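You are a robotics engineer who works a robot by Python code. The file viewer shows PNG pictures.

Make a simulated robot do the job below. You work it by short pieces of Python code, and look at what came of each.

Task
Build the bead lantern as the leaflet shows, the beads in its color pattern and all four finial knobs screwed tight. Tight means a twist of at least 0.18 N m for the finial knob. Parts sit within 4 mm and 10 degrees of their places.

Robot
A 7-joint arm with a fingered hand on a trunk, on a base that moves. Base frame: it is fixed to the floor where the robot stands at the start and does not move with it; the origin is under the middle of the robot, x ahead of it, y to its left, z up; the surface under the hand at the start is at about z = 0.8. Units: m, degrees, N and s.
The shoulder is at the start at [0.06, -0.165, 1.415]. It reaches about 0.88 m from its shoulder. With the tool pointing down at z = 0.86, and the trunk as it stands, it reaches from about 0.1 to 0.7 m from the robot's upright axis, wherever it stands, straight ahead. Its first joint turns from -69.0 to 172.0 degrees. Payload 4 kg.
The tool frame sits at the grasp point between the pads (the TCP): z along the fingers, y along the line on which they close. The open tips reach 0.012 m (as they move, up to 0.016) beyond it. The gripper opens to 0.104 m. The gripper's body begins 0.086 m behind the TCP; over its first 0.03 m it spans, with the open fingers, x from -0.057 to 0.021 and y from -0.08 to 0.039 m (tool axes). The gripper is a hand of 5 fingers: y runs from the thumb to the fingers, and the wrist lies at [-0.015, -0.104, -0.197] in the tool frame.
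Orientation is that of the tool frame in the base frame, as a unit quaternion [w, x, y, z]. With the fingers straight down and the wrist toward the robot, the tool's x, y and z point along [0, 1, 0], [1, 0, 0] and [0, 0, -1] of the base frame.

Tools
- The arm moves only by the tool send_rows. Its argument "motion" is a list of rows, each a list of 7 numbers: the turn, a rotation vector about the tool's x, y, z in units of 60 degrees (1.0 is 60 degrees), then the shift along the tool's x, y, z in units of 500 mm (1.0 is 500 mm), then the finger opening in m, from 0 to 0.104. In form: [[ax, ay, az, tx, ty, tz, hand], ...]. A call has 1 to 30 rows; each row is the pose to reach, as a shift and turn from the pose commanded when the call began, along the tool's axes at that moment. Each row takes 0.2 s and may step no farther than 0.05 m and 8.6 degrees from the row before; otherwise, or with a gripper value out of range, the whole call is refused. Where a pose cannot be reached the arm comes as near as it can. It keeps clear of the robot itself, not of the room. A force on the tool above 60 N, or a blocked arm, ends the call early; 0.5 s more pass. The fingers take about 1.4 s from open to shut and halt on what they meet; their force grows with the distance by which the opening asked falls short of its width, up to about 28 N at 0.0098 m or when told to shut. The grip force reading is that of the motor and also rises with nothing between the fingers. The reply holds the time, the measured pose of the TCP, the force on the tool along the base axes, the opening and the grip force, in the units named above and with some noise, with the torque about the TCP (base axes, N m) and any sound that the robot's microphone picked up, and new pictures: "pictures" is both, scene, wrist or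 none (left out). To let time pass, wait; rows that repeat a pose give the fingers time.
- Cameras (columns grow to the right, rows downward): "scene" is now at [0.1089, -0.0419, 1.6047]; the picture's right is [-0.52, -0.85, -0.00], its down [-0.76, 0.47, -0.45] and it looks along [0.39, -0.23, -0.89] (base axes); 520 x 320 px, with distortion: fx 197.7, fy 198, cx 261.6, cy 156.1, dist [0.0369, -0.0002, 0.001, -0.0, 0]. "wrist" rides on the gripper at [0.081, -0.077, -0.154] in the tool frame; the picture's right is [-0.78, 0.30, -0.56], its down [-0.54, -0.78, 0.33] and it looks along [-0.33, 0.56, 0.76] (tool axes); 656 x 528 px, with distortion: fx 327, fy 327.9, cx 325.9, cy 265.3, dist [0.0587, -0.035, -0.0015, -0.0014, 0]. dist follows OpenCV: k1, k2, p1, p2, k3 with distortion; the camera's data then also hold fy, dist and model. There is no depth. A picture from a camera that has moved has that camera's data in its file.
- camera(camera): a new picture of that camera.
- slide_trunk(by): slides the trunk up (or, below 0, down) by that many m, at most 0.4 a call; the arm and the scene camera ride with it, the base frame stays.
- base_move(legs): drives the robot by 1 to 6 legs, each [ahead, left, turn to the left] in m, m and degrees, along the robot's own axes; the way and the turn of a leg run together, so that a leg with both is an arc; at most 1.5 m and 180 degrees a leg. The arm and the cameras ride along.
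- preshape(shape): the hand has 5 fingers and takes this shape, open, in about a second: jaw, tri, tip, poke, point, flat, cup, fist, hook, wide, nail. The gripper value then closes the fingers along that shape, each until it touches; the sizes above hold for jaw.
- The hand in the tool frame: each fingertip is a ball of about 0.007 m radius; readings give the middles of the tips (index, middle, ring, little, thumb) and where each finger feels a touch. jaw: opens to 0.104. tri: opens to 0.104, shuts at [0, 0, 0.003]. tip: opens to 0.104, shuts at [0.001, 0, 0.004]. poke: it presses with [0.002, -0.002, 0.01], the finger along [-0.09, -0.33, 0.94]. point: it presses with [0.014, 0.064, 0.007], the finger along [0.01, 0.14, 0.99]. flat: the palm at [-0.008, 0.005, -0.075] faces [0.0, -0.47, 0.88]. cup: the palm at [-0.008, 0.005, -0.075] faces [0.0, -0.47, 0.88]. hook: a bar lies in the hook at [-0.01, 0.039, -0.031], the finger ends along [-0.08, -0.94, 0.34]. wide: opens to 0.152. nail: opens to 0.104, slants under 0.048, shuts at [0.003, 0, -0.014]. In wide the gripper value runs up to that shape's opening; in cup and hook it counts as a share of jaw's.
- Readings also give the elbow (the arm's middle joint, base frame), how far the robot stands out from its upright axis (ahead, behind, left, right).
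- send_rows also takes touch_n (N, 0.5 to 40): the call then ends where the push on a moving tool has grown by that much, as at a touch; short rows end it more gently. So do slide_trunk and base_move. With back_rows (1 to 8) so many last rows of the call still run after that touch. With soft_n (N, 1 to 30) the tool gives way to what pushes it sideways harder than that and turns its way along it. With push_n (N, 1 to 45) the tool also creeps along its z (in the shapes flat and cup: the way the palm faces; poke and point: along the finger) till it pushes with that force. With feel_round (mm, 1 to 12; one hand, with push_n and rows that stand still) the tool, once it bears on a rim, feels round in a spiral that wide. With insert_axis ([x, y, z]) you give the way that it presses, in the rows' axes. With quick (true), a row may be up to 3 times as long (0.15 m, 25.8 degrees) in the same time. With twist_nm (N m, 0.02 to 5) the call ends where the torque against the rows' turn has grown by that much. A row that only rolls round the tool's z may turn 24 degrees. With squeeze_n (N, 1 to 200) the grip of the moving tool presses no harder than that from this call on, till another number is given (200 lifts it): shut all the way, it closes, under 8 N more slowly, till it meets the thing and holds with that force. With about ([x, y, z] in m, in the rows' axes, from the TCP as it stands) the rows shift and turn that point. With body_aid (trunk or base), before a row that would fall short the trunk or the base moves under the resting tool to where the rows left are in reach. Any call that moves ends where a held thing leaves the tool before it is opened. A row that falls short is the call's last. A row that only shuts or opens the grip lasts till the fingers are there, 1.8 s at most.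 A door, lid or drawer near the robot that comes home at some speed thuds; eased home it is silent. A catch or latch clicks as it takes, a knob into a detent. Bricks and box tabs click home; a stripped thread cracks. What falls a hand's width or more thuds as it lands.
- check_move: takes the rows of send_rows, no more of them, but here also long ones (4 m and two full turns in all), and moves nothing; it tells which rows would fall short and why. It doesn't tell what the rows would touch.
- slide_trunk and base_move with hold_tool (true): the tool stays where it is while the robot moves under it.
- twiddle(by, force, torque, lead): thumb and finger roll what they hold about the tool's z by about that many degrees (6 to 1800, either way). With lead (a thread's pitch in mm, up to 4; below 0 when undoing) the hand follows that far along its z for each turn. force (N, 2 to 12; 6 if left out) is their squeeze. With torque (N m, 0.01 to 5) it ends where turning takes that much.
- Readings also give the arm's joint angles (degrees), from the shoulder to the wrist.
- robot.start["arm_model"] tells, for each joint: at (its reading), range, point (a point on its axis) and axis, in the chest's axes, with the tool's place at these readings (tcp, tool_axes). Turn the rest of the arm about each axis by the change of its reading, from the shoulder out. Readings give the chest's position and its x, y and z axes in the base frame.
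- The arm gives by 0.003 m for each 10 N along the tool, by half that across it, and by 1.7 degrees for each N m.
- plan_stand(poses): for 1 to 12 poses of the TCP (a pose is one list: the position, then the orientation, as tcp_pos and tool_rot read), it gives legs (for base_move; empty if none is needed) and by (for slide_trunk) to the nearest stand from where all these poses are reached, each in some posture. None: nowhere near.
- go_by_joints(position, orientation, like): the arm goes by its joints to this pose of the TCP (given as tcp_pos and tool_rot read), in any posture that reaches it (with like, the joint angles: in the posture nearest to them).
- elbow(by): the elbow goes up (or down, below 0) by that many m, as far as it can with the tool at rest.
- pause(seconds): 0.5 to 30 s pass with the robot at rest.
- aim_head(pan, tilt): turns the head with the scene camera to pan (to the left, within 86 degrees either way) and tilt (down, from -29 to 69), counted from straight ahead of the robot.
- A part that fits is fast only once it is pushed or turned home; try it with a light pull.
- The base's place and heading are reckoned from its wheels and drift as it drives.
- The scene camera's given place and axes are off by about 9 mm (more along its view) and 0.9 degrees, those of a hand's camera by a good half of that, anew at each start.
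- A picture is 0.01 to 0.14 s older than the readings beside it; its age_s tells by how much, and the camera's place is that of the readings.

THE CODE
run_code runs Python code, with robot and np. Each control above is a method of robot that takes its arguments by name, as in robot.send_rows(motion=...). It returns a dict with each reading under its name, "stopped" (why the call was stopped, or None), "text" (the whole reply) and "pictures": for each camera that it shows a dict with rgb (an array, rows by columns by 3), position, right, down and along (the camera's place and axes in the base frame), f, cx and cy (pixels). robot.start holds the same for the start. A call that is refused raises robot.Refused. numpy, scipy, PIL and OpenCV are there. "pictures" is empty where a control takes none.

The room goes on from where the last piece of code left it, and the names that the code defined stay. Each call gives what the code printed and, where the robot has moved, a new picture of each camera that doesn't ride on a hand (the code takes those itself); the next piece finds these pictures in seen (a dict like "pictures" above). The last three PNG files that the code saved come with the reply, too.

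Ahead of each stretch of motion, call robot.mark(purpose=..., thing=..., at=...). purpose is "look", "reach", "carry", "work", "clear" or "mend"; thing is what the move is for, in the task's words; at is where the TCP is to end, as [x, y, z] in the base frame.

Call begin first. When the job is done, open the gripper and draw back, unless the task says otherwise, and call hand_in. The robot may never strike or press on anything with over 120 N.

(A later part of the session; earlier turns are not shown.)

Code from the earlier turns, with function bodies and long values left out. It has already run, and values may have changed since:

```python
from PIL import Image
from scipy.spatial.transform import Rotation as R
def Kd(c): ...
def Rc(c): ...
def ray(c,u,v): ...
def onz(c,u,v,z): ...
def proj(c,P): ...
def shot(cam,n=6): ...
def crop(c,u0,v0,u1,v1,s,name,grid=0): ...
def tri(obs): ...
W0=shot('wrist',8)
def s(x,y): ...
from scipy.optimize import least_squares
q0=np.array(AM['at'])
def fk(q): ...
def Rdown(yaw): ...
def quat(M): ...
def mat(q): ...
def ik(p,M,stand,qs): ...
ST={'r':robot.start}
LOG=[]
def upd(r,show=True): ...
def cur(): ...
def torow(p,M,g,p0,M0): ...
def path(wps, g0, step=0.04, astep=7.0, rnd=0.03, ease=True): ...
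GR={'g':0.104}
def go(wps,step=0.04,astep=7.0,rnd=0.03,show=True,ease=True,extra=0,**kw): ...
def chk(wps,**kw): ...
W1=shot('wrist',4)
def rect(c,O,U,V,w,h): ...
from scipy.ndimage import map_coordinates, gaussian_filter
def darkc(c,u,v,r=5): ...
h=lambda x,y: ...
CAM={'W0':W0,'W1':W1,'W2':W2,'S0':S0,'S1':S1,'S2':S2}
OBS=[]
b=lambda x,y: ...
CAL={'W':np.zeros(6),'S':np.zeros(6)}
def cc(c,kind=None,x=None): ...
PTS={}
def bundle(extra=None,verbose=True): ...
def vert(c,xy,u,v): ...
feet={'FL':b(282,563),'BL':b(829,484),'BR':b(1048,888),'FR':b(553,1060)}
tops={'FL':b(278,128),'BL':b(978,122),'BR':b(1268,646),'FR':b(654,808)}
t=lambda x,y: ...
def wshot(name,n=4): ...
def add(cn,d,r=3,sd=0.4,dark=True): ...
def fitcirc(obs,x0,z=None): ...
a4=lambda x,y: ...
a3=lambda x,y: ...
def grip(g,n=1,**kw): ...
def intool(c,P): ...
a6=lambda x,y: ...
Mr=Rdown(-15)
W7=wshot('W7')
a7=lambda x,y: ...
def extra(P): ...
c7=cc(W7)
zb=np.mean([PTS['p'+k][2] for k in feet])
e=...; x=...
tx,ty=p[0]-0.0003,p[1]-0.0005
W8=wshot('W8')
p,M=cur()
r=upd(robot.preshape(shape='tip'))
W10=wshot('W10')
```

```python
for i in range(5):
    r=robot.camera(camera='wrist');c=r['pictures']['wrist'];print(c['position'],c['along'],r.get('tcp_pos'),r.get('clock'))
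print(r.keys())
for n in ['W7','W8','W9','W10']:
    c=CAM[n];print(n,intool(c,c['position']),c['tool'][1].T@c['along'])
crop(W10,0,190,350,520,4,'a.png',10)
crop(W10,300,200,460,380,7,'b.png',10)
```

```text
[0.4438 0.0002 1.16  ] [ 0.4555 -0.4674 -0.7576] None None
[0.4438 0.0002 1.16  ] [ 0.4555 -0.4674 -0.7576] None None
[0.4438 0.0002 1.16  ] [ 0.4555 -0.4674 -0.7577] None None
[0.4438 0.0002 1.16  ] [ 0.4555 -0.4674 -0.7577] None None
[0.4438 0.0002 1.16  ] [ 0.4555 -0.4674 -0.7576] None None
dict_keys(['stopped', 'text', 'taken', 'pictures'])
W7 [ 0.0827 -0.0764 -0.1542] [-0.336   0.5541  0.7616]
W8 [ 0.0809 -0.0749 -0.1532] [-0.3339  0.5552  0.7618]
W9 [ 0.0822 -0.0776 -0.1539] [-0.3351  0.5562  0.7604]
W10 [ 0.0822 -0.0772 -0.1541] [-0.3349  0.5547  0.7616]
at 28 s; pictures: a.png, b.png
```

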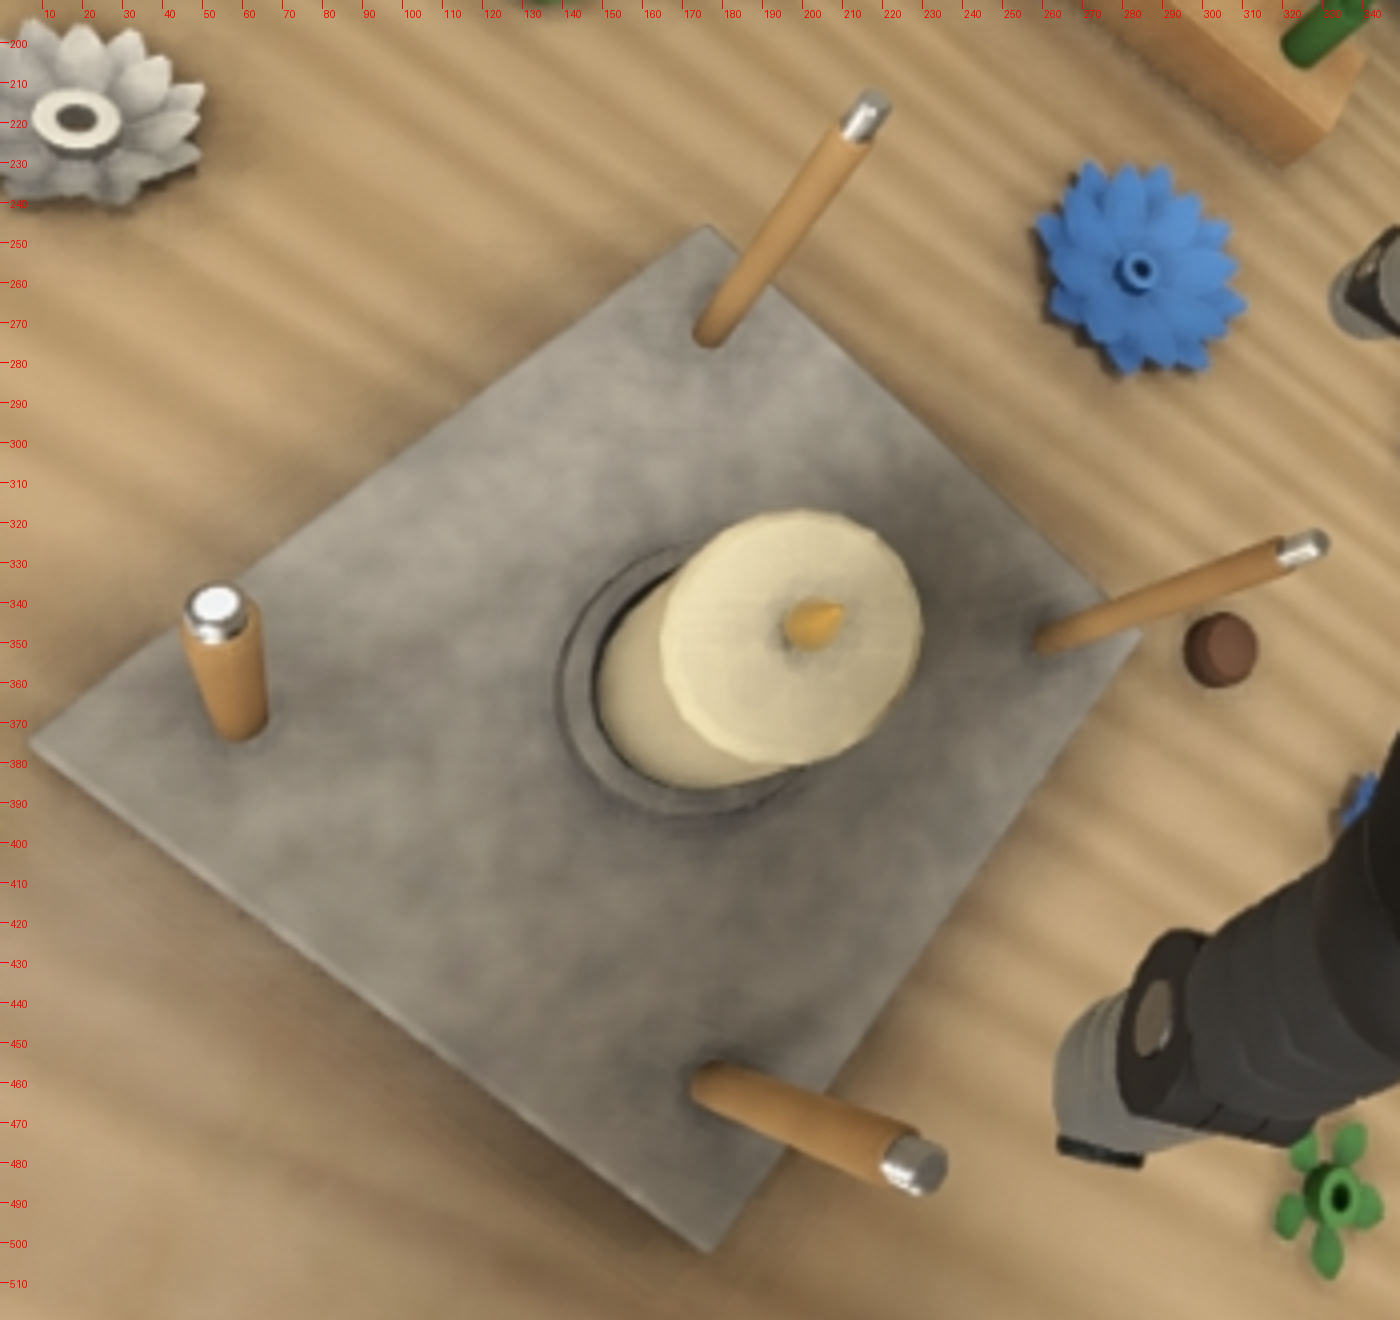

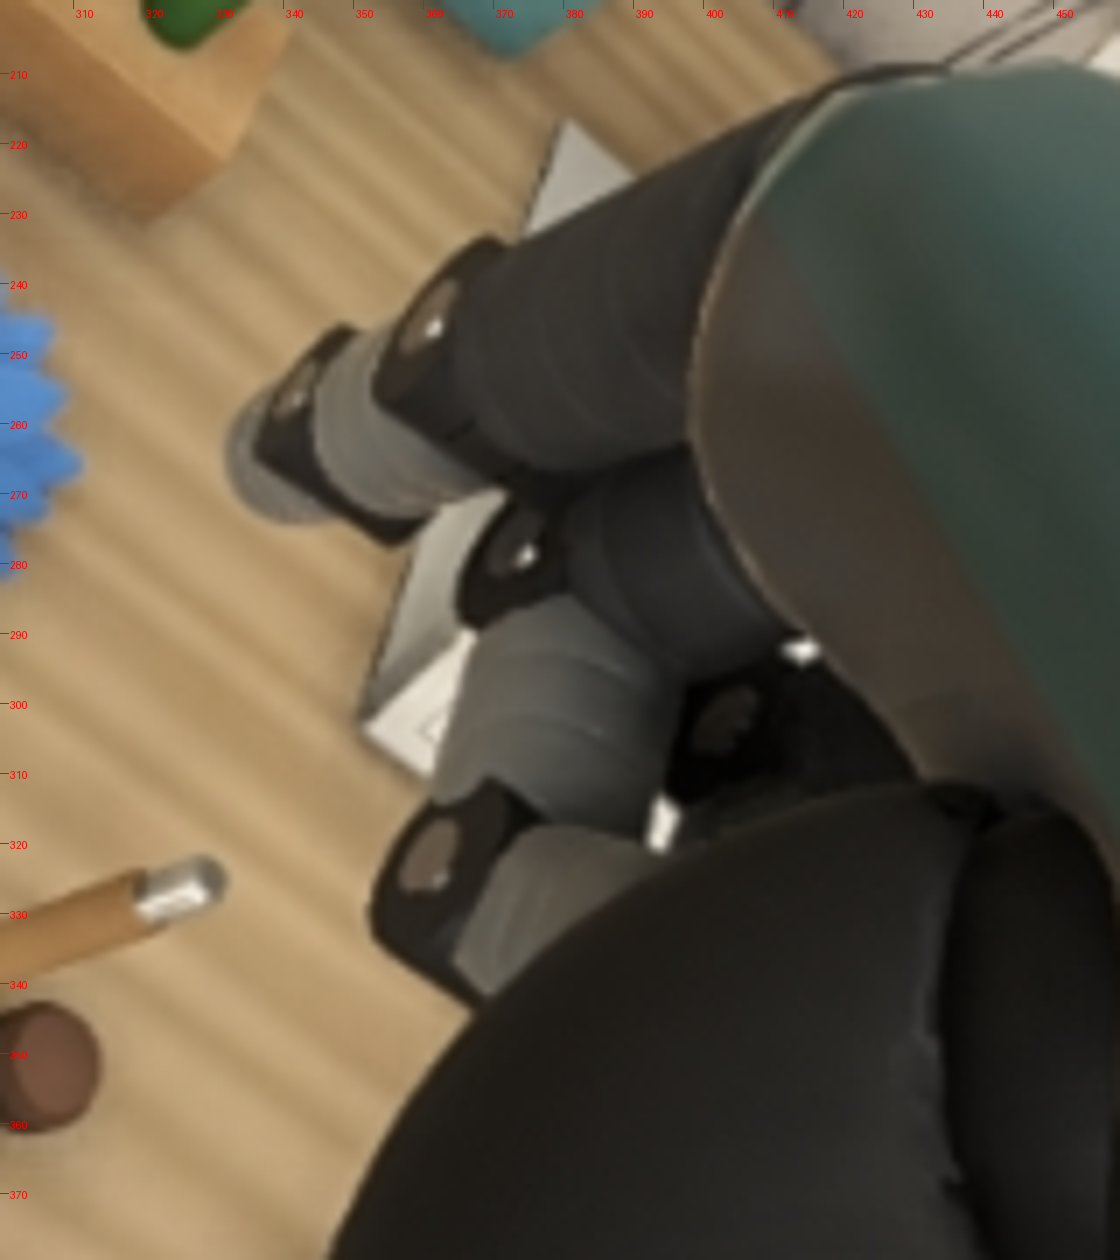

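```python
ws=[c for n,c in CAM.items() if n[0]=='W']
CT=np.mean([intool(c,c['position']) for c in ws],0);CR=R.from_matrix([c['tool'][1].T@Rc(c) for c in ws]).mean().as_matrix()
print(CT,CR.T, np.std([intool(c,c['position']) for c in ws],0))
def toolof(c):
    M=Rc(c)@CR.T;return c['position']-M@CT,M
for c in ws: c['tool']=toolof(c)
def cur():
    if ST.get('pose') is None: ST['pose']=toolof(robot.camera(camera='wrist')['pictures']['wrist'])
    return ST['pose'][0].copy(),ST['pose'][1].copy()
def upd(r,show=True):
    ST['r']=r;LOG.append({k:v for k,v in r.items() if k!='pictures'});ST['pose']=None
    if show: print('t',r['clock'],'p',cur()[0],'F',r['ft_force'],'M',r['moment'],'w',r['grip_width'],'gf',r['gripper_force'],'stop',r['stopped'],'q',r['joint angles'])
    for l in r['text'].split('\n'):
        if any(w in l for w in ('sound','heard','thud','click','short','left the','crack')): print('  >>',l)
    return r
def wshot(name,n=3):
    c=shot('wrist',n);c['tool']=toolof(c);CAM[name]=c;ST['pose']=c['tool'];return c
a=lambda x,y:(x/4-.5,190+y/4-.5)
add('W10',{'pFL':a(241,717),'pBL':a(709,334),'pBR':a(1046,640),'pFR':a(712,1082),'tFL':a(217,604),'tBL':a(876,102),'tBR':a(1318,542),'tFR':a(927,1164),'cFL':a(30,741),'cFR':a(708,1248),'cBR':a(1142,635),'brown':a(1221,650),'lBL':(351.5,303.5),'lTL':h(1078,264)},dark=False,sd=0.5)
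add('W10',{'fW':a(76,118),'BLUE':a(1142,268),'sep2':a(1340,1198),'sep1':h(805,916),'lf':h(323,351),'rFL':h(135,38),'rFR':h(334,186),'rBR':h(420,105),'hY2':h(957,1013),'hP3':h(995,1049)},r=4)
add('W2',{'tBR':tops['BR'],'tFR':tops['FR']},dark=False,sd=0.6)
add('W8',{'pFL':a7(104,683),'pBL':a7(495,293),'pFR':a7(575,1052),'tFL':a7(327,545)},dark=False,sd=0.5)
OBS[:]=[o for o in OBS if not(o[1]=='tFL' and o[0]=='W2')]
bundle(extra,verbose=False)
for k in sorted(PTS):
    if k[0] in 'ptrhk': print(k,PTS[k])
c=cc(W10);p,M=c['tool']
for uv in [(361,322),(374,277),(403,302),(361,245),(341,256)]:
    o=M.T@(c['position']-p);d=M.T@ray(c,*uv)
    print(uv,[o+d*(x-o[0])/d[0] for x in (0.008,-0.002,-0.018)])
```

```text
[ 0.0817 -0.0762 -0.1541] [[-0.7761  0.2955 -0.5571]
 [-0.5343 -0.7773  0.3321]
 [-0.3349  0.5554  0.7612]] [0.0007 0.0009 0.0005]
Traceback (most recent call last):
  File "code20", line 21, in <module>
    add('W10',{'fW':a(76,118),'BLUE':a(1142,268),'sep2':a(1340,1198),'sep1':h(805,916),'lf':h(323,351),'rFL':h(135,38),'rFR':h(334,186),'rBR':h(420,105),'hY2':h(957,1013),'hP3':h(995,1049)},r=4)
    ~~~^^^^^^^^^^^^^^^^^^^^^^^^^^^^^^^^^^^^^^^^^^^^^^^^^^^^^^^^^^^^^^^^^^^^^^^^^^^^^^^^^^^^^^^^^^^^^^^^^^^^^^^^^^^^^^^^^^^^^^^^^^^^^^^^^^^^^^^^^^^^^^^^^^^^^^^^^^^^^^^^^^^^^^^^^^^^^^^^^^^^^^^^^^^
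  File "code11", line 4, in add
    u,v=darkc(CAM[cn],*uv,r) if dark else uv
        ~~~~~^^^^^^^^^^^^^^^
  File "code8", line 7, in darkc
    m=(xx**2+yy**2<=r*r);lo=w[m].min();hi=np.percentile(w[m],80)
                            ~^^^
IndexError: boolean index did not match indexed array along axis 0; size of axis is 8 but size of corresponding boolean axis is 9
at 28 s; pictures: none, as the robot has not moved
```

```python
OBS[:]=[o for o in OBS if not(o[0]=='W10' and o[1] in('hY2','fW'))]
add('W10',{'fW':a(76,118)},r=8)
add('W2',{'tBR':tops['BR'],'tFR':tops['FR']},dark=False,sd=0.6)
add('W8',{'pFL':a7(104,683),'pBL':a7(495,293),'pFR':a7(575,1052),'tFL':a7(327,545)},dark=False,sd=0.5)
add('W10',{'hY2':h(957,1013)},r=6)
OBS[:]=[o for o in OBS if not(o[1]=='tFL' and o[0]=='W2')]
bundle(extra,verbose=False)
for k in sorted(PTS):
    if k[0] in 'ptrhk': print(k,PTS[k])
c=cc(W10);p,M=c['tool']
for uv in [(361,322),(374,277),(403,302),(361,245),(341,256)]:
    o=M.T@(c['position']-p);d=M.T@ray(c,*uv)
    print(uv,[o+d*(x-o[0])/d[0] for x in (0.008,-0.002,-0.018)])
```

```text
W [0.7639 0.6703 0.0507] [ 2.5421 -1.7678  2.6092] sd [1.9748 1.3704 2.6016] S [-0.1645 -0.862   0.1028] [-6.0809 -7.6956  3.5418]
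S0 rms 0.28 max 0.96 cFL
S2 rms 0.34 max 1.29 rBR
W0 rms 0.28 max 1.05 lBL
W1 rms 0.17 max 0.45 cBR
W10 rms 0.45 max 2.54 hY2
W2 rms 0.38 max 1.25 hW1
W3 rms 0.24 max 0.6 flame
W4 rms 0.19 max 0.48 flame
W5 rms 0.1 max 0.14 fW
W7 rms 0.28 max 0.66 pFL
W8 rms 0.45 max 1.1 pFR
hG1 [ 0.4729 -0.5033  0.8367]
hG2 [ 0.4569 -0.6107  0.8371]
hG3 [ 0.3573 -0.5784  0.8367]
hG4 [ 0.2922 -0.6117  0.8367]
hP1 [ 0.4727 -0.5614  0.8376]
hP2 [ 0.391  -0.6434  0.8367]
hP3 [ 0.3685 -0.5164  0.8359]
hP4 [ 0.324  -0.5135  0.8367]
hW1 [ 0.4406 -0.6595  0.8372]
hW2 [ 0.4243 -0.5207  0.836 ]
hW3 [ 0.4085 -0.5646  0.8364]
hW4 [ 0.3397 -0.4643  0.8367]
hY1 [ 0.3973 -0.6039  0.8372]
hY2 [ 0.3893 -0.4801  0.8363]
hY3 [ 0.3325 -0.635   0.8367]
hY4 [ 0.3082 -0.5626  0.8367]
kA [ 0.5601 -0.3194  0.8158]
kB [ 0.3514 -0.3793  0.8145]
pBL [ 0.582  -0.0388  0.8294]
pBR [ 0.5265 -0.1403  0.8293]
pFL [0.4804 0.017  0.8293]
pFR [ 0.4255 -0.0849  0.8292]
pl1 [0.5266 0.2542 0.863 ]
pl2 [0.5546 0.3439 0.8637]
rBL [0.9521 0.1189 0.8134]
rBR [0.9246 0.0057 0.8133]
rFL [0.8388 0.1452 0.8133]
rFR [0.8115 0.0324 0.8134]
tBL [ 0.5819 -0.0389  0.9543]
tBR [ 0.5263 -0.1405  0.9541]
tFL [0.4801 0.0165 0.9557]
tFR [ 0.425  -0.0848  0.9533]
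(361, 322) [array([ 0.008 , -0.0072, -0.0493]), array([-0.002 ,  0.0019, -0.0347]), array([-0.018 ,  0.0165, -0.0113])]
(374, 277) [array([ 0.008 ,  0.0167, -0.0503]), array([-0.002 ,  0.0291, -0.0359]), array([-0.018 ,  0.049 , -0.0127])]
(403, 302) [array([ 0.008 , -0.0043, -0.0728]), array([-0.002 ,  0.0053, -0.0615]), array([-0.018 ,  0.0205, -0.0434])]
(361, 245) [array([ 0.008 ,  0.0477, -0.03  ]), array([-0.002 ,  0.0645, -0.0127]), array([-0.018 ,  0.0913,  0.0149])]
(341, 256) [array([ 0.008 ,  0.0488, -0.0106]), array([-0.002 ,  0.0657,  0.0094]), array([-0.018 ,  0.0928,  0.0414])]
at 28 s; pictures: none, as the robot has not moved
```

```python
c0,c1=cc(W0),cc(W1)
TRAY=[]
for a_,b_ in (((152,339),h(333,652)),((263,247),h(576,450))): print(tri([(c0,*a_),(c1,*b_)]))
zr=0.821
TRAY=np.array([onz(c0,*uv,zr) for uv in [(152,339),(263,247),(344,338),(262,450)]]);print(TRAY)
def fitsphere(c,P,rad,dbg=False,mask=None):
    # outline of a ball near P: returns unit ray, angular radius, used points
    g=gaussian_filter(c['rgb'].astype(float),(0.6,0.6,0));d=P-c['position'];D=np.linalg.norm(d);d=d/D;al=np.arcsin(rad/D)
    for it,wd in enumerate((0.25,0.12,0.08)):
        e1=np.cross(d,[0,0,1.]);e1/=np.linalg.norm(e1);e2=np.cross(d,e1);E=[];Wt=[]
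        for th in np.linspace(0,2*np.pi,72,endpoint=False):
            aa=al*np.linspace(1-wd,1+wd,41);rr=np.cos(aa)[:,None]*d+np.sin(aa)[:,None]*(np.cos(th)*e1+np.sin(th)*e2)
            uv=proj(c,c['position']+rr)
            if mask is not None and mask(uv[20]): continue
            pr=np.stack([map_coordinates(g[...,k],[uv[:,1],uv[:,0]],order=1,mode='nearest') for k in range(3)],1)
            gr=np.linalg.norm(np.gradient(gaussian_filter(pr,(1.5,0)),axis=0),axis=1);i=gr[2:-2].argmax()+2
            E.append(rr[i]);Wt.append(gr[i])
        E=np.array(E)
        def f(x):
            q=d+x[0]*e1+x[1]*e2;q/=np.linalg.norm(q);return (np.arccos(np.clip(E@q,-1,1))-x[2])*327
        s_=least_squares(f,[0,0,al],loss='cauchy',f_scale=0.35,x_scale=0.001)
        d=d+s_.x[0]*e1+s_.x[1]*e2;d/=np.linalg.norm(d);al=s_.x[2]
    return d,al,(np.abs(s_.fun)<0.6).sum(),proj(c,c['position']+E),np.abs(s_.fun)<0.6
def rays(L):
    A=np.zeros((3,3));b_=np.zeros(3)
    for o,r in L: M=np.eye(3)-np.outer(r,r);A+=M;b_+=M@o
    return np.linalg.solve(A,b_)
BEAD={k[1:]:PTS[k].copy() for k in PTS if k[0]=='h'}
for k in ['W2','W3','Y2','P3','Y1','P1','W4','G1']:
    P=BEAD[k]-[0,0,0.013];out=[]
    for c in (c0,c1):
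        d,al,n,_,_=fitsphere(c,P,0.015);t_=(P[:2]-c['position'][:2])@d[:2]/(d[:2]@d[:2]);out+=[c['position'][2]+t_*d[2],np.linalg.norm(P-c['position'])*np.sin(al),n]
    print(k,np.round(out,4))
def clear(k,yaw,left):
    y=np.array([np.cos(np.radians(yaw)),np.sin(np.radians(yaw))]);m=1
    for sgn in (1,-1):
      for rr in (0.028,0.033):
        f=BEAD[k][:2]+sgn*rr*y
        for j in left:
            if j!=k: m=min(m,np.linalg.norm(BEAD[j][:2]-f)-0.023+(0.002 if rr>0.03 else 0))
        if rr<0.03:
          for i in range(4):
            A,B=TRAY[i,:2],TRAY[(i+1)%4,:2];n=(B-A)/np.linalg.norm(B-A);v=f-A;m=min(m,-(n[0]*v[1]-n[1]*v[0])-0.003-0.007)
    return m
left=set(BEAD)
for k in sorted(BEAD): print(k,[(y,int(clear(k,y,left)*1000)) for y in range(-75,31,15)])
```

```text
(array([ 0.3111, -0.4241,  0.8468]), [array([-0.1, -0.1]), array([0.2, 0.1])])
(array([ 0.5128, -0.4885,  0.8363]), [array([-0.3, -0.3]), array([0.3, 0.3])])
[[ 0.3167 -0.4254  0.821 ]
 [ 0.5227 -0.492   0.821 ]
 [ 0.4566 -0.696   0.821 ]
 [ 0.2519 -0.6202  0.821 ]]
W2 [ 0.8211  0.0149 72.      0.8275  0.0145 62.    ]
W3 [ 0.8215  0.015  72.      0.8254  0.015  71.    ]
Y2 [ 0.8203  0.0148 72.      0.8259  0.015  70.    ]
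P3 [ 0.8208  0.0144 68.      0.8259  0.0147 60.    ]
Y1 [ 0.8214  0.0147 72.      0.8254  0.0149 69.    ]
P1 [ 0.8216  0.0145 72.      0.8265  0.0144 72.    ]
W4 [ 0.8192  0.015  72.      0.8265  0.0152 72.    ]
G1 [ 0.8236  0.013  72.      0.821   0.0141 61.    ]
G1 [(-75, -7), (-60, -2), (-45, 3), (-30, 6), (-15, 6), (0, 2), (15, -2), (30, -4)]
G2 [(-75, 0), (-60, -4), (-45, -8), (-30, -11), (-15, -11), (0, -10), (15, -7), (30, -2)]
G3 [(-75, 9), (-60, 2), (-45, -4), (-30, -6), (-15, -2), (0, 1), (15, -1), (30, 1)]
G4 [(-75, -10), (-60, -5), (-45, -3), (-30, -7), (-15, -3), (0, -1), (15, -4), (30, -9)]
P1 [(-75, 0), (-60, -4), (-45, -8), (-30, -11), (-15, -11), (0, -10), (15, -7), (30, -2)]
P2 [(-75, -6), (-60, -1), (-45, 4), (-30, 0), (-15, -1), (0, 2), (15, 0), (30, -4)]
P3 [(-75, 6), (-60, 5), (-45, 6), (-30, 0), (-15, -7), (0, -9), (15, -3), (30, 0)]
P4 [(-75, 8), (-60, 3), (-45, 0), (-30, -2), (-15, -7), (0, -9), (15, -3), (30, 3)]
W1 [(-75, -4), (-60, -4), (-45, -8), (-30, -10), (-15, -11), (0, -10), (15, -6), (30, -2)]
W2 [(-75, 5), (-60, 0), (-45, 0), (-30, 3), (-15, 3), (0, 2), (15, -2), (30, 0)]
W3 [(-75, 0), (-60, 6), (-45, 8), (-30, 12), (-15, 8), (0, 1), (15, -1), (30, 1)]
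W4 [(-75, -3), (-60, 1), (-45, 0), (-30, -3), (-15, -3), (0, -2), (15, 0), (30, 0)]
Y1 [(-75, -4), (-60, 2), (-45, -4), (-30, -6), (-15, -2), (0, 5), (15, 10), (30, 5)]
Y2 [(-75, -3), (-60, 0), (-45, 0), (-30, 0), (-15, -1), (0, 1), (15, 4), (30, -1)]
Y3 [(-75, -18), (-60, -13), (-45, -7), (-30, -7), (-15, -3), (0, -5), (15, -12), (30, -17)]
Y4 [(-75, 8), (-60, 4), (-45, 0), (-30, -2), (-15, -2), (0, -1), (15, 1), (30, 6)]
at 28 s; pictures: none, as the robot has not moved
```

```python
ERR={}
def bundle(extra=None,verbose=False,sp=0.0007,sr=0.001,use=None):
    ob=[o for o in OBS if use is None or use(o)]
    cnt={}
    for o in ob: cnt[o[1]]=cnt.get(o[1],0)+1
    names=sorted(n for n in cnt if cnt[n]>1);ob=[o for o in ob if o[1] in names];cams=sorted({o[0] for o in ob})
    P0=np.array([tri([(cc(CAM[o[0]]),o[2],o[3]) for o in ob if o[1]==n])[0] for n in names])
    idx={cn:([names.index(o[1]) for o in ob if o[0]==cn],np.array([o[2:] for o in ob if o[0]==cn])) for cn in cams}
    def f(x,det=False):
        P=x[12+6*len(cams):].reshape(-1,3);res=[x[0:3]/0.008,x[3:6]/0.0035,x[6:9]/0.01,x[9:12]/0.006];out={}
        for i,cn in enumerate(cams):
            ii,uv=idx[cn]
            e=x[12+6*i:18+6*i];res+=[e[:3]/sr,e[3:]/sp]
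            c=cc(CAM[cn],x=(x[:6] if cn[0]=='W' else x[6:12])+e)
            d=proj(c,P[ii])-uv[:,:2];out[cn]=d;z=(d/uv[:,2:]).ravel();res.append(z/(1+(z/3)**2)**.25)
        if extra: res.append(extra(dict(zip(names,P))))
        return out if det else np.concatenate(res)
    x0=np.r_[CAL['W'],CAL['S'],np.zeros(6*len(cams)),P0.ravel()]
    sol=least_squares(f,x0,x_scale=0.001,max_nfev=25)
    CAL['W'],CAL['S']=sol.x[:6],sol.x[6:12];PTS.update(zip(names,sol.x[12+6*len(cams):].reshape(-1,3)))
    cov=np.linalg.pinv(sol.jac.T@sol.jac)
    print('W',np.degrees(CAL['W'][:3]),CAL['W'][3:]*1000,'sd',np.sqrt(np.diag(cov))[3:6]*1000,'S',np.degrees(CAL['S'][:3]),CAL['S'][3:]*1000,'cost',sol.cost)
    for i,(cn,d) in enumerate(f(sol.x,True).items()):
        e=sol.x[12+6*i:18+6*i];ERR[cn]=e;M=Rc(CAM[cn])
        print(cn,'rms',np.sqrt((d**2).mean()).round(2),'max',np.abs(d).max().round(2),names[idx[cn][0][np.abs(d).max(1).argmax()]],'rot',np.round(np.degrees(M@e[:3]),2),'mm',np.round(M@e[3:]*1000,1))
bundle(extra)
for l in LOG: print(l['clock'],l['robot x, y, heading'],l['chest position'],l['trunk travel left (down, up)'])
```

```text
W [0.6843 0.5732 0.0596] [ 2.5884 -1.7313  2.6522] sd [1.9714 1.5326 2.4651] S [-0.205  -0.838   0.1025] [-6.2499 -7.3231  3.6381] cost 84.79800434779267
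S0 rms 0.27 max 0.85 cFL rot [ 0.01  0.02 -0.  ] mm [-0.2  0.  -0. ]
S2 rms 0.32 max 1.21 rBR rot [ 0.   -0.03  0.01] mm [ 0.4 -0.   0. ]
W0 rms 0.27 max 1.07 lBL rot [-0.04 -0.07  0.07] mm [0.6 0.3 1.1]
W1 rms 0.15 max 0.39 cBR rot [-0.02  0.06  0.02] mm [-0.9  0.  -0.4]
W10 rms 0.48 max 2.87 hY2 rot [ 0.03  0.01 -0.01] mm [ 0.5 -0.1 -0.3]
W2 rms 0.35 max 1.15 hW1 rot [ 0.03 -0.   -0.02] mm [ 0.4 -0.6 -0.4]
W3 rms 0.23 max 0.71 flame rot [-0.01 -0.03  0.01] mm [ 0.5  0.3 -0.4]
W4 rms 0.18 max 0.56 flame rot [0.02 0.02 0.01] mm [-0.5  0.3  0.4]
W5 rms 0.03 max 0.04 fW rot [ 0. -0.  0.] mm [0.1 0.1 0. ]
W7 rms 0.24 max 0.63 pFL rot [-0.   -0.02 -0.06] mm [ 0.  -0.9 -0.2]
W8 rms 0.34 max 0.69 pFR rot [-0.02  0.02 -0.03] mm [-0.8  0.6  0.1]
1.7 [-0.0008, -0.0015, -0.2] [0.0007, -0.0051, 1.3257] [-0.82, 0.09]
4.0 [-0.0008, -0.0015, -0.2] [0.0009, -0.0037, 1.3261] [-0.82, 0.09]
5.7 [-0.0008, -0.0015, -0.2] [0.0029, -0.0019, 1.3261] [-0.82, 0.09]
8.1 [-0.0008, -0.0015, -0.2] [0.0035, -0.0027, 1.3254] [-0.82, 0.09]
9.8 [-0.0008, -0.0015, -0.2] [0.0031, -0.0024, 1.3251] [-0.82, 0.09]
11.5 [-0.0008, -0.0015, -0.2] [0.0032, -0.0024, 1.3251] [-0.82, 0.09]
14.7 [-0.0008, -0.0015, -0.2] [0.0028, -0.0028, 1.3268] [-0.82, 0.09]
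15.7 [-0.0008, -0.0015, -0.2] [0.0028, -0.0028, 1.3268] [-0.82, 0.09]
17.2 [-0.0008, -0.0015, -0.2] [0.0027, -0.0027, 1.3267] [-0.821, 0.089]
18.7 [-0.0008, -0.0015, -0.2] [0.0026, -0.0028, 1.3268] [-0.821, 0.089]
20.3 [-0.0008, -0.0015, -0.2] [0.0027, -0.0033, 1.3264] [-0.821, 0.089]
21.2 [-0.0008, -0.0015, -0.2] [0.0027, -0.0031, 1.3264] [-0.821, 0.089]
at 28 s; pictures: none, as the robot has not moved
```

```python
TILT=12
def Rt(yaw,t=None): return Rdown(yaw)@R.from_euler('y',TILT if t is None else t,degrees=True).as_matrix()
qs=np.array(ST['r']['joint angles'])
for k in ['W1','G2','P2','Y3','G4','P1']:
    print(k,[(y,round(ik(BEAD[k]-[0,0,0.01],Rt(y),(0,0,0,1.326),q0)[1]),round(ik(BEAD[k]-[0,0,0.01],Rt(y),(0,0,0,1.326),q0)[0][3])) for y in (-75,-45,-15,15,30)])
P=BEAD['Y2']
wp=[([0.47,-0.25,1.0],Rt(-5,5),0.07),([P[0]+0.005,P[1]+0.02,0.95],Rt(10),0.046),([P[0],P[1],0.885],Rt(12),0.044)]
chk(wp)
robot.mark(purpose='reach',thing='yellow bead',at=[float(P[0]),float(P[1]),0.827])
go(wp,rnd=0.04)
print(ST['r']['fingertips'])
W11=wshot('W11');crop(W11,0,0,656,528,2,'a.png',50)
```

```text
W1 [(-75, 0, 58), (-45, 0, 48), (-15, 4, 7), (15, 48, 7), (30, 69, 7)]
G2 [(-75, 0, 67), (-45, 0, 60), (-15, 0, 39), (15, 23, 7), (30, 44, 7)]
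P2 [(-75, 0, 70), (-45, 0, 62), (-15, 0, 39), (15, 22, 7), (30, 42, 7)]
Y3 [(-75, 0, 80), (-45, 0, 71), (-15, 0, 52), (15, 2, 7), (30, 21, 7)]
G4 [(-75, 0, 88), (-45, 0, 79), (-15, 0, 64), (15, 0, 40), (30, 0, 22)]
P1 [(-75, 0, 74), (-45, 0, 69), (-15, 0, 54), (15, 0, 15), (30, 20, 7)]
13 every row is in reach
fingertips at the last pose, as now bent (base frame): [[0.445, -0.468, 0.881], [0.39, -0.499, 0.928], [0.39, -0.517, 0.933], [0.392, -0.529, 0.937], [0.332, -0.492, 0.882]]
t 34.3 p [ 0.3903 -0.4793  0.8824] F [-0.4, 0.2, 1.0] M [-0.04, 0.01, -0.03] w 0.0448 gf 0.1 stop None q [-21.1, 52.4, 20.8, 83.4, 87.6, -57.3, -37.4]
[[0.0009, 0.0285, 0.0033], [-0.009, -0.0041, -0.0475], [-0.0248, -0.0069, -0.0545], [-0.0352, -0.0081, -0.0609], [0.0, -0.0299, 0.0034]]
at 34 s; pictures: scene, a.png
```

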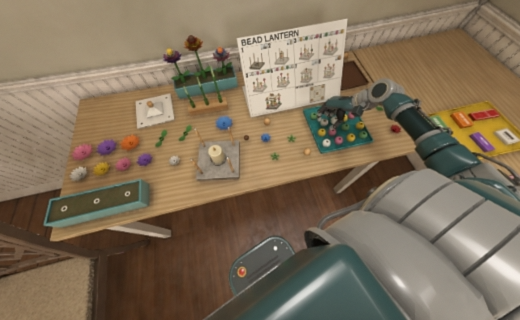

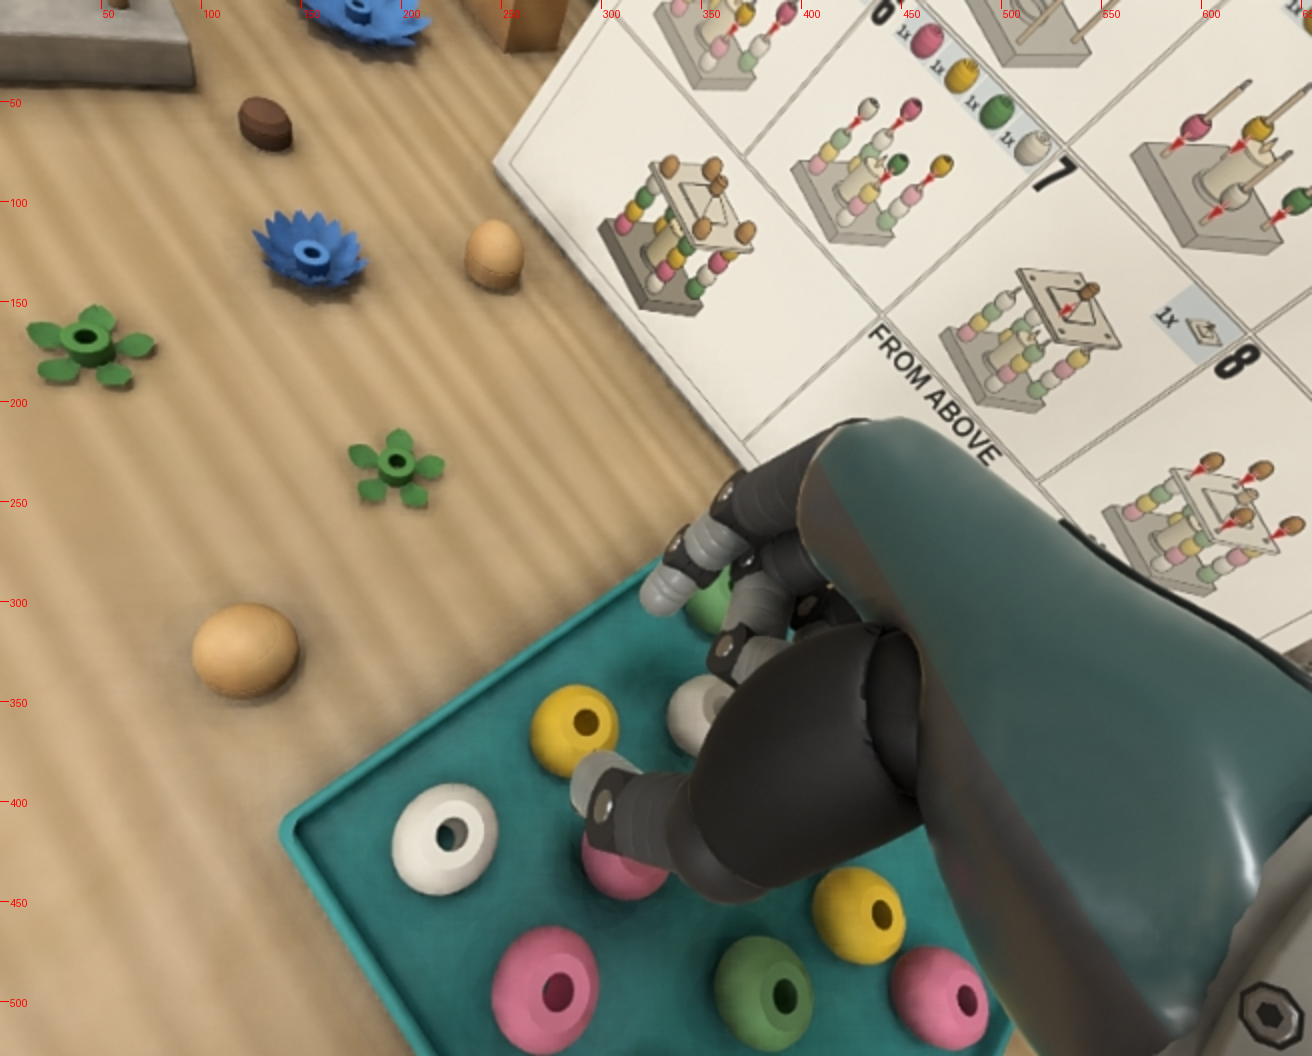

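```python
def holefit(c,P,r=0.0047,dbg=False):
    # centre of a dark round hole lying level at height P[2]; searched near P
    g=gaussian_filter(c['rgb'].astype(float).sum(2),0.5);x=np.array(P,float)
    th=np.linspace(0,2*np.pi,48,endpoint=False);D=np.stack([np.cos(th),np.sin(th),0*th],1)
    def samp(Q):
        uv=proj(c,Q.reshape(-1,3));return map_coordinates(g,[uv[:,1],uv[:,0]],order=1,mode='nearest').reshape(Q.shape[:-1])
    G=np.array([[i,j,0] for i in np.arange(-.005,.0051,.0005) for j in np.arange(-.005,.0051,.0005)])
    o=samp(x+G[:,None]+D*(r+0.0012));i_=samp(x+G[:,None]+D*(r-0.0012))
    x=x+G[np.percentile((o-i_)/(o+i_+30),30,axis=1).argmax()]
    for it in range(2):
        rr=np.linspace(r-0.0018,r+0.0018,37);pr=samp(x+D[:,None]*rr[None,:,None]);gr=np.gradient(pr,axis=1)
        w=np.clip(gr-0.6*gr.max(1,keepdims=True),0,None);re=(w*rr).sum(1)/(w.sum(1)+1e-9);E=x+D*re[:,None]
        s_=least_squares(lambda y:(np.hypot(E[:,0]-y[0],E[:,1]-y[1])-y[2])*1000,[x[0],x[1],r],loss='cauchy',f_scale=0.2,x_scale=0.001)
        x[:2]=s_.x[:2];r=s_.x[2]
    return x,r,int((np.abs(s_.fun)<0.35).sum())
c=cc(W11)
for k in ['Y2','W4','P4','G3','Y1','P2']:
    x,r_,n=holefit(c,BEAD[k]);print(k,x,round(r_,4),n,(x-BEAD[k])*1000);OBS.append(('W11','h'+k,*proj(c,x)[0],0.3))
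add('W11',{'sep1':h(397,461),'sep2':h(86,337),'blue':h(312,253),'BLUE':h(357,10)} if False else {'sep1':h(397,461),'sep2':h(86,337),'blue':h(312,253)},r=6)
add('W11',{'lBL':h(493,161),'cBR':h(191,38),'tr0':h(283,830)},dark=False,sd=0.7)
add('W1',{'tr0':h(331,652)},dark=False,sd=0.7);add('W0',{'tr0':(151,339)},dark=False,sd=0.7)
OBS[:]=[o for o in OBS if not(o[0]=='W10' and o[1]=='hY2')]
bundle(extra)
for k in ['hY2','hW4','hP2','tr0','sep1','pFL','tFL','tBL']: print(k,PTS[k])
crop(W11,130,270,400,528,5,'a.png',10)
```

```text
Y2 [ 0.3869 -0.4813  0.8363] 0.0044 48 [-2.434  -1.1611  0.    ]
W4 [ 0.338  -0.4656  0.8367] 0.0044 48 [-1.7379 -1.3136  0.    ]
P4 [ 0.3224 -0.5142  0.8367] 0.0044 48 [-1.6072 -0.7577  0.    ]
G3 [ 0.3554 -0.5785  0.8367] 0.0044 48 [-1.9167 -0.096   0.    ]
Y1 [ 0.3944 -0.6032  0.8372] 0.0043 48 [-2.8971  0.73    0.    ]
P2 [ 0.3883 -0.6425  0.8367] 0.0043 48 [-2.7034  0.9209  0.    ]
W [0.607  0.5412 0.08  ] [ 1.6508 -1.3589  4.66  ] sd [1.6587 1.4909 1.9986] S [-0.2589 -0.8109  0.145 ] [-6.4508 -7.0629  5.4869] cost 84.37408538871013
S0 rms 0.27 max 0.83 cFL rot [ 0.01  0.02 -0.01] mm [-0.2  0.  -0. ]
S2 rms 0.33 max 1.21 rBR rot [-0.   -0.02  0.01] mm [ 0.4 -0.   0. ]
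W0 rms 0.32 max 1.33 lBL rot [-0.03 -0.06  0.06] mm [0.3 0.1 1.2]
W1 rms 0.16 max 0.51 cBR rot [-0.    0.06  0.  ] mm [-1.4 -0.2 -0.4]
W10 rms 0.22 max 0.73 pFL rot [0.   0.01 0.01] mm [ 0.6 -0.  -0.3]
W11 rms 0.52 max 2.11 cBR rot [-0.04  0.01  0.01] mm [0.5 0.6 0.4]
W2 rms 0.35 max 1.23 hW1 rot [ 0.06 -0.01 -0.02] mm [ 0.4 -0.8 -0.6]
W3 rms 0.23 max 0.71 flame rot [-0.01 -0.03  0.01] mm [ 0.6  0.2 -0.4]
W4 rms 0.18 max 0.57 flame rot [0.02 0.02 0.01] mm [-0.5  0.2  0.4]
W5 rms 0.04 max 0.04 fW rot [ 0. -0.  0.] mm [0.1 0.1 0. ]
W7 rms 0.25 max 0.66 pFL rot [ 0.   -0.02 -0.06] mm [ 0.1 -0.9 -0.3]
W8 rms 0.33 max 0.64 pFR rot [-0.01  0.02 -0.03] mm [-0.8  0.7  0.1]
hY2 [ 0.3888 -0.4809  0.8309]
hW4 [ 0.3391 -0.465   0.8314]
hP2 [ 0.3903 -0.645   0.8314]
tr0 [ 0.3179 -0.425   0.8085]
sep1 [ 0.4367 -0.364   0.8093]
pFL [0.4802 0.0169 0.8263]
tFL [0.4802 0.0163 0.9532]
tBL [ 0.5817 -0.0393  0.9513]
at 34 s; pictures: a.png
```

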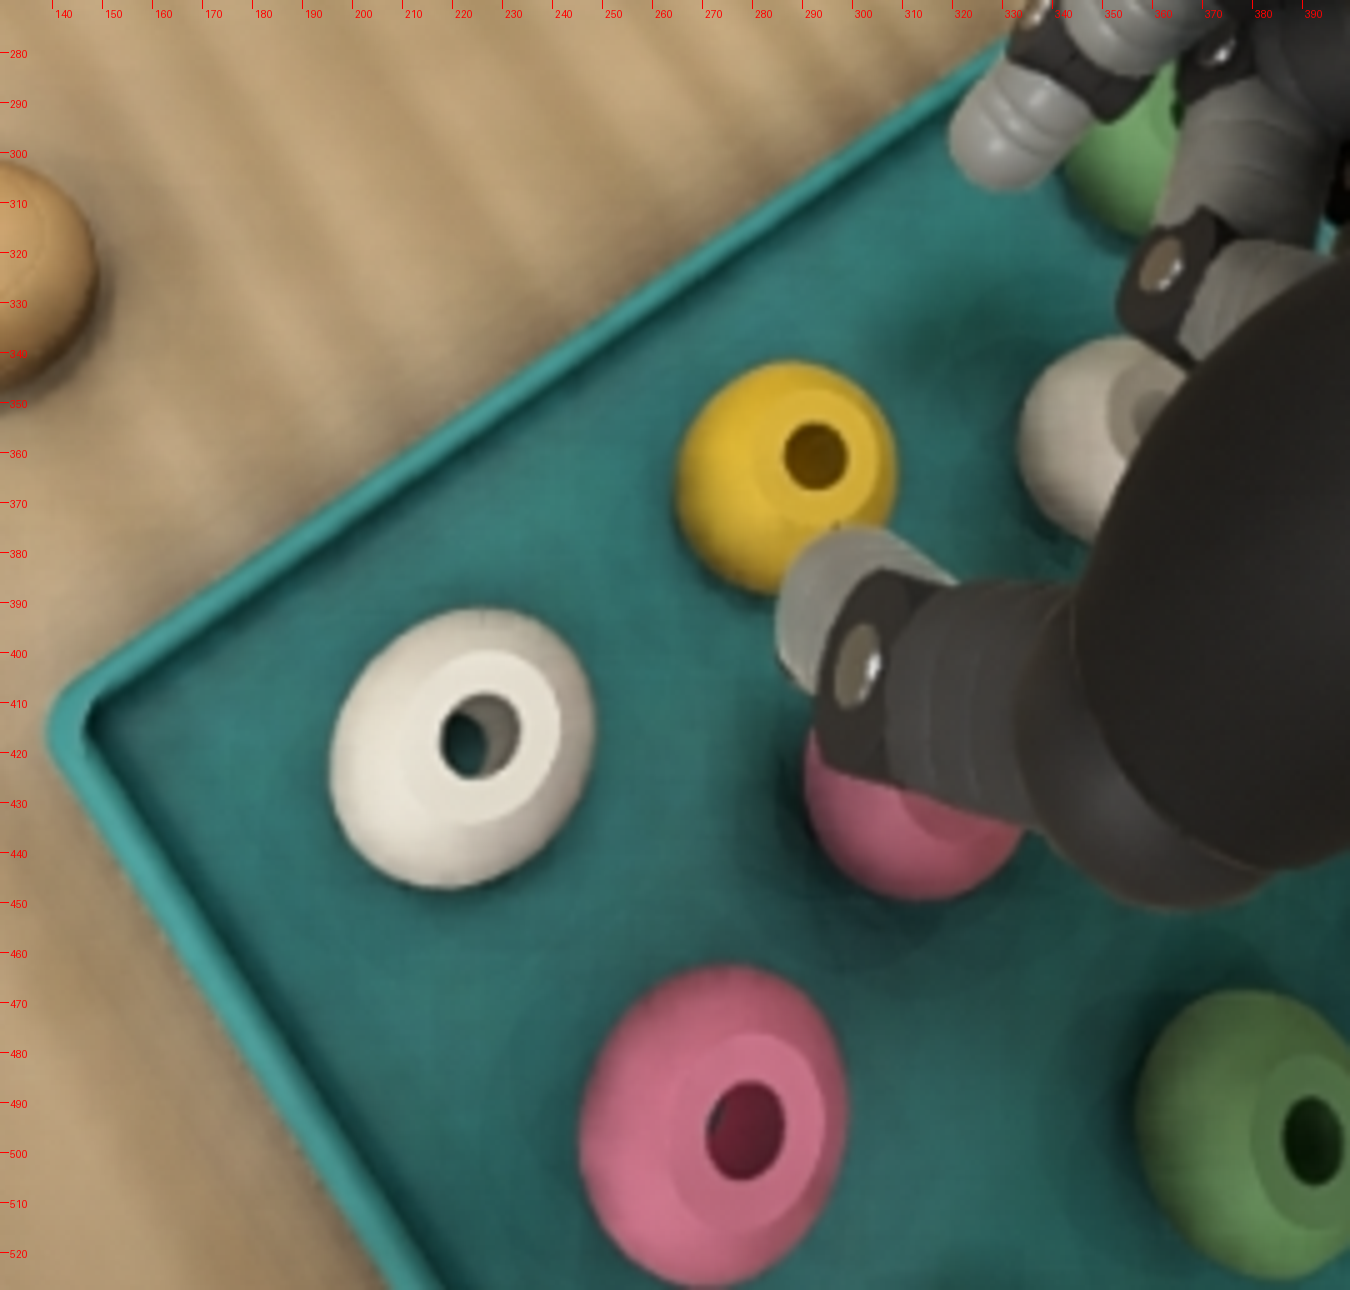

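```python
FT=[('W11',[0.0009,0.0285,0.0033]),('W2',[0.0055,0.052,0.0037]),('W2',[-0.0108,0.0521,0.0031]),('W2',[-0.0267,0.0527,0.0])]
for l in LOG:
    if l['clock']==9.8: FT+=[('W5',l['fingertips'][i]) for i in range(3)]
    if l['clock']==8.1: FT+=[('W4',l['fingertips'][i]) for i in range(3)]
from PIL import ImageDraw
tiles=[]
for cn in ['W11','W2','W5','W4']:
    c=cc(CAM[cn]);p,M=c['tool'];im=Image.fromarray(c['rgb']).crop((305,240,395,320)).resize((720,640),Image.BICUBIC);d=ImageDraw.Draw(im)
    for n,f in FT:
        if n==cn:
            P=p+M@np.array(f);u,v=proj(c,P)[0];rp=0.007/np.linalg.norm(P-c['position'])*327;x,y=(u-305+.5)*8,(v-240+.5)*8
            d.ellipse([x-rp*8,y-rp*8,x+rp*8,y+rp*8],outline=(255,0,0));print(cn,f,round(u,1),round(v,1),round(rp,1))
    tiles.append(np.array(im))
Image.fromarray(np.vstack([np.hstack(tiles[:2]),np.hstack(tiles[2:])])).save('a.png')
```

```text
W11 [0.0009, 0.0285, 0.0033] 329.8 294.0 11.4
W2 [0.0055, 0.052, 0.0037] 334.2 260.8 10.8
W2 [-0.0108, 0.0521, 0.0031] 353.6 273.7 10.5
W2 [-0.0267, 0.0527, 0.0] 374.3 284.0 10.2
W5 [0.0061, 0.0415, 0.0035] 329.1 272.9 11.1
W5 [-0.0114, 0.0407, 0.004] 349.1 288.5 10.8
W5 [-0.0281, 0.0427, 0.0] 372.7 297.3 10.5
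W4 [0.0063, 0.0471, 0.0037] 331.2 266.0 10.9
W4 [-0.0116, 0.048, 0.0043] 351.8 279.8 10.5
W4 [-0.0273, 0.0483, 0.0006] 372.9 290.0 10.3
at 34 s; pictures: a.png
```

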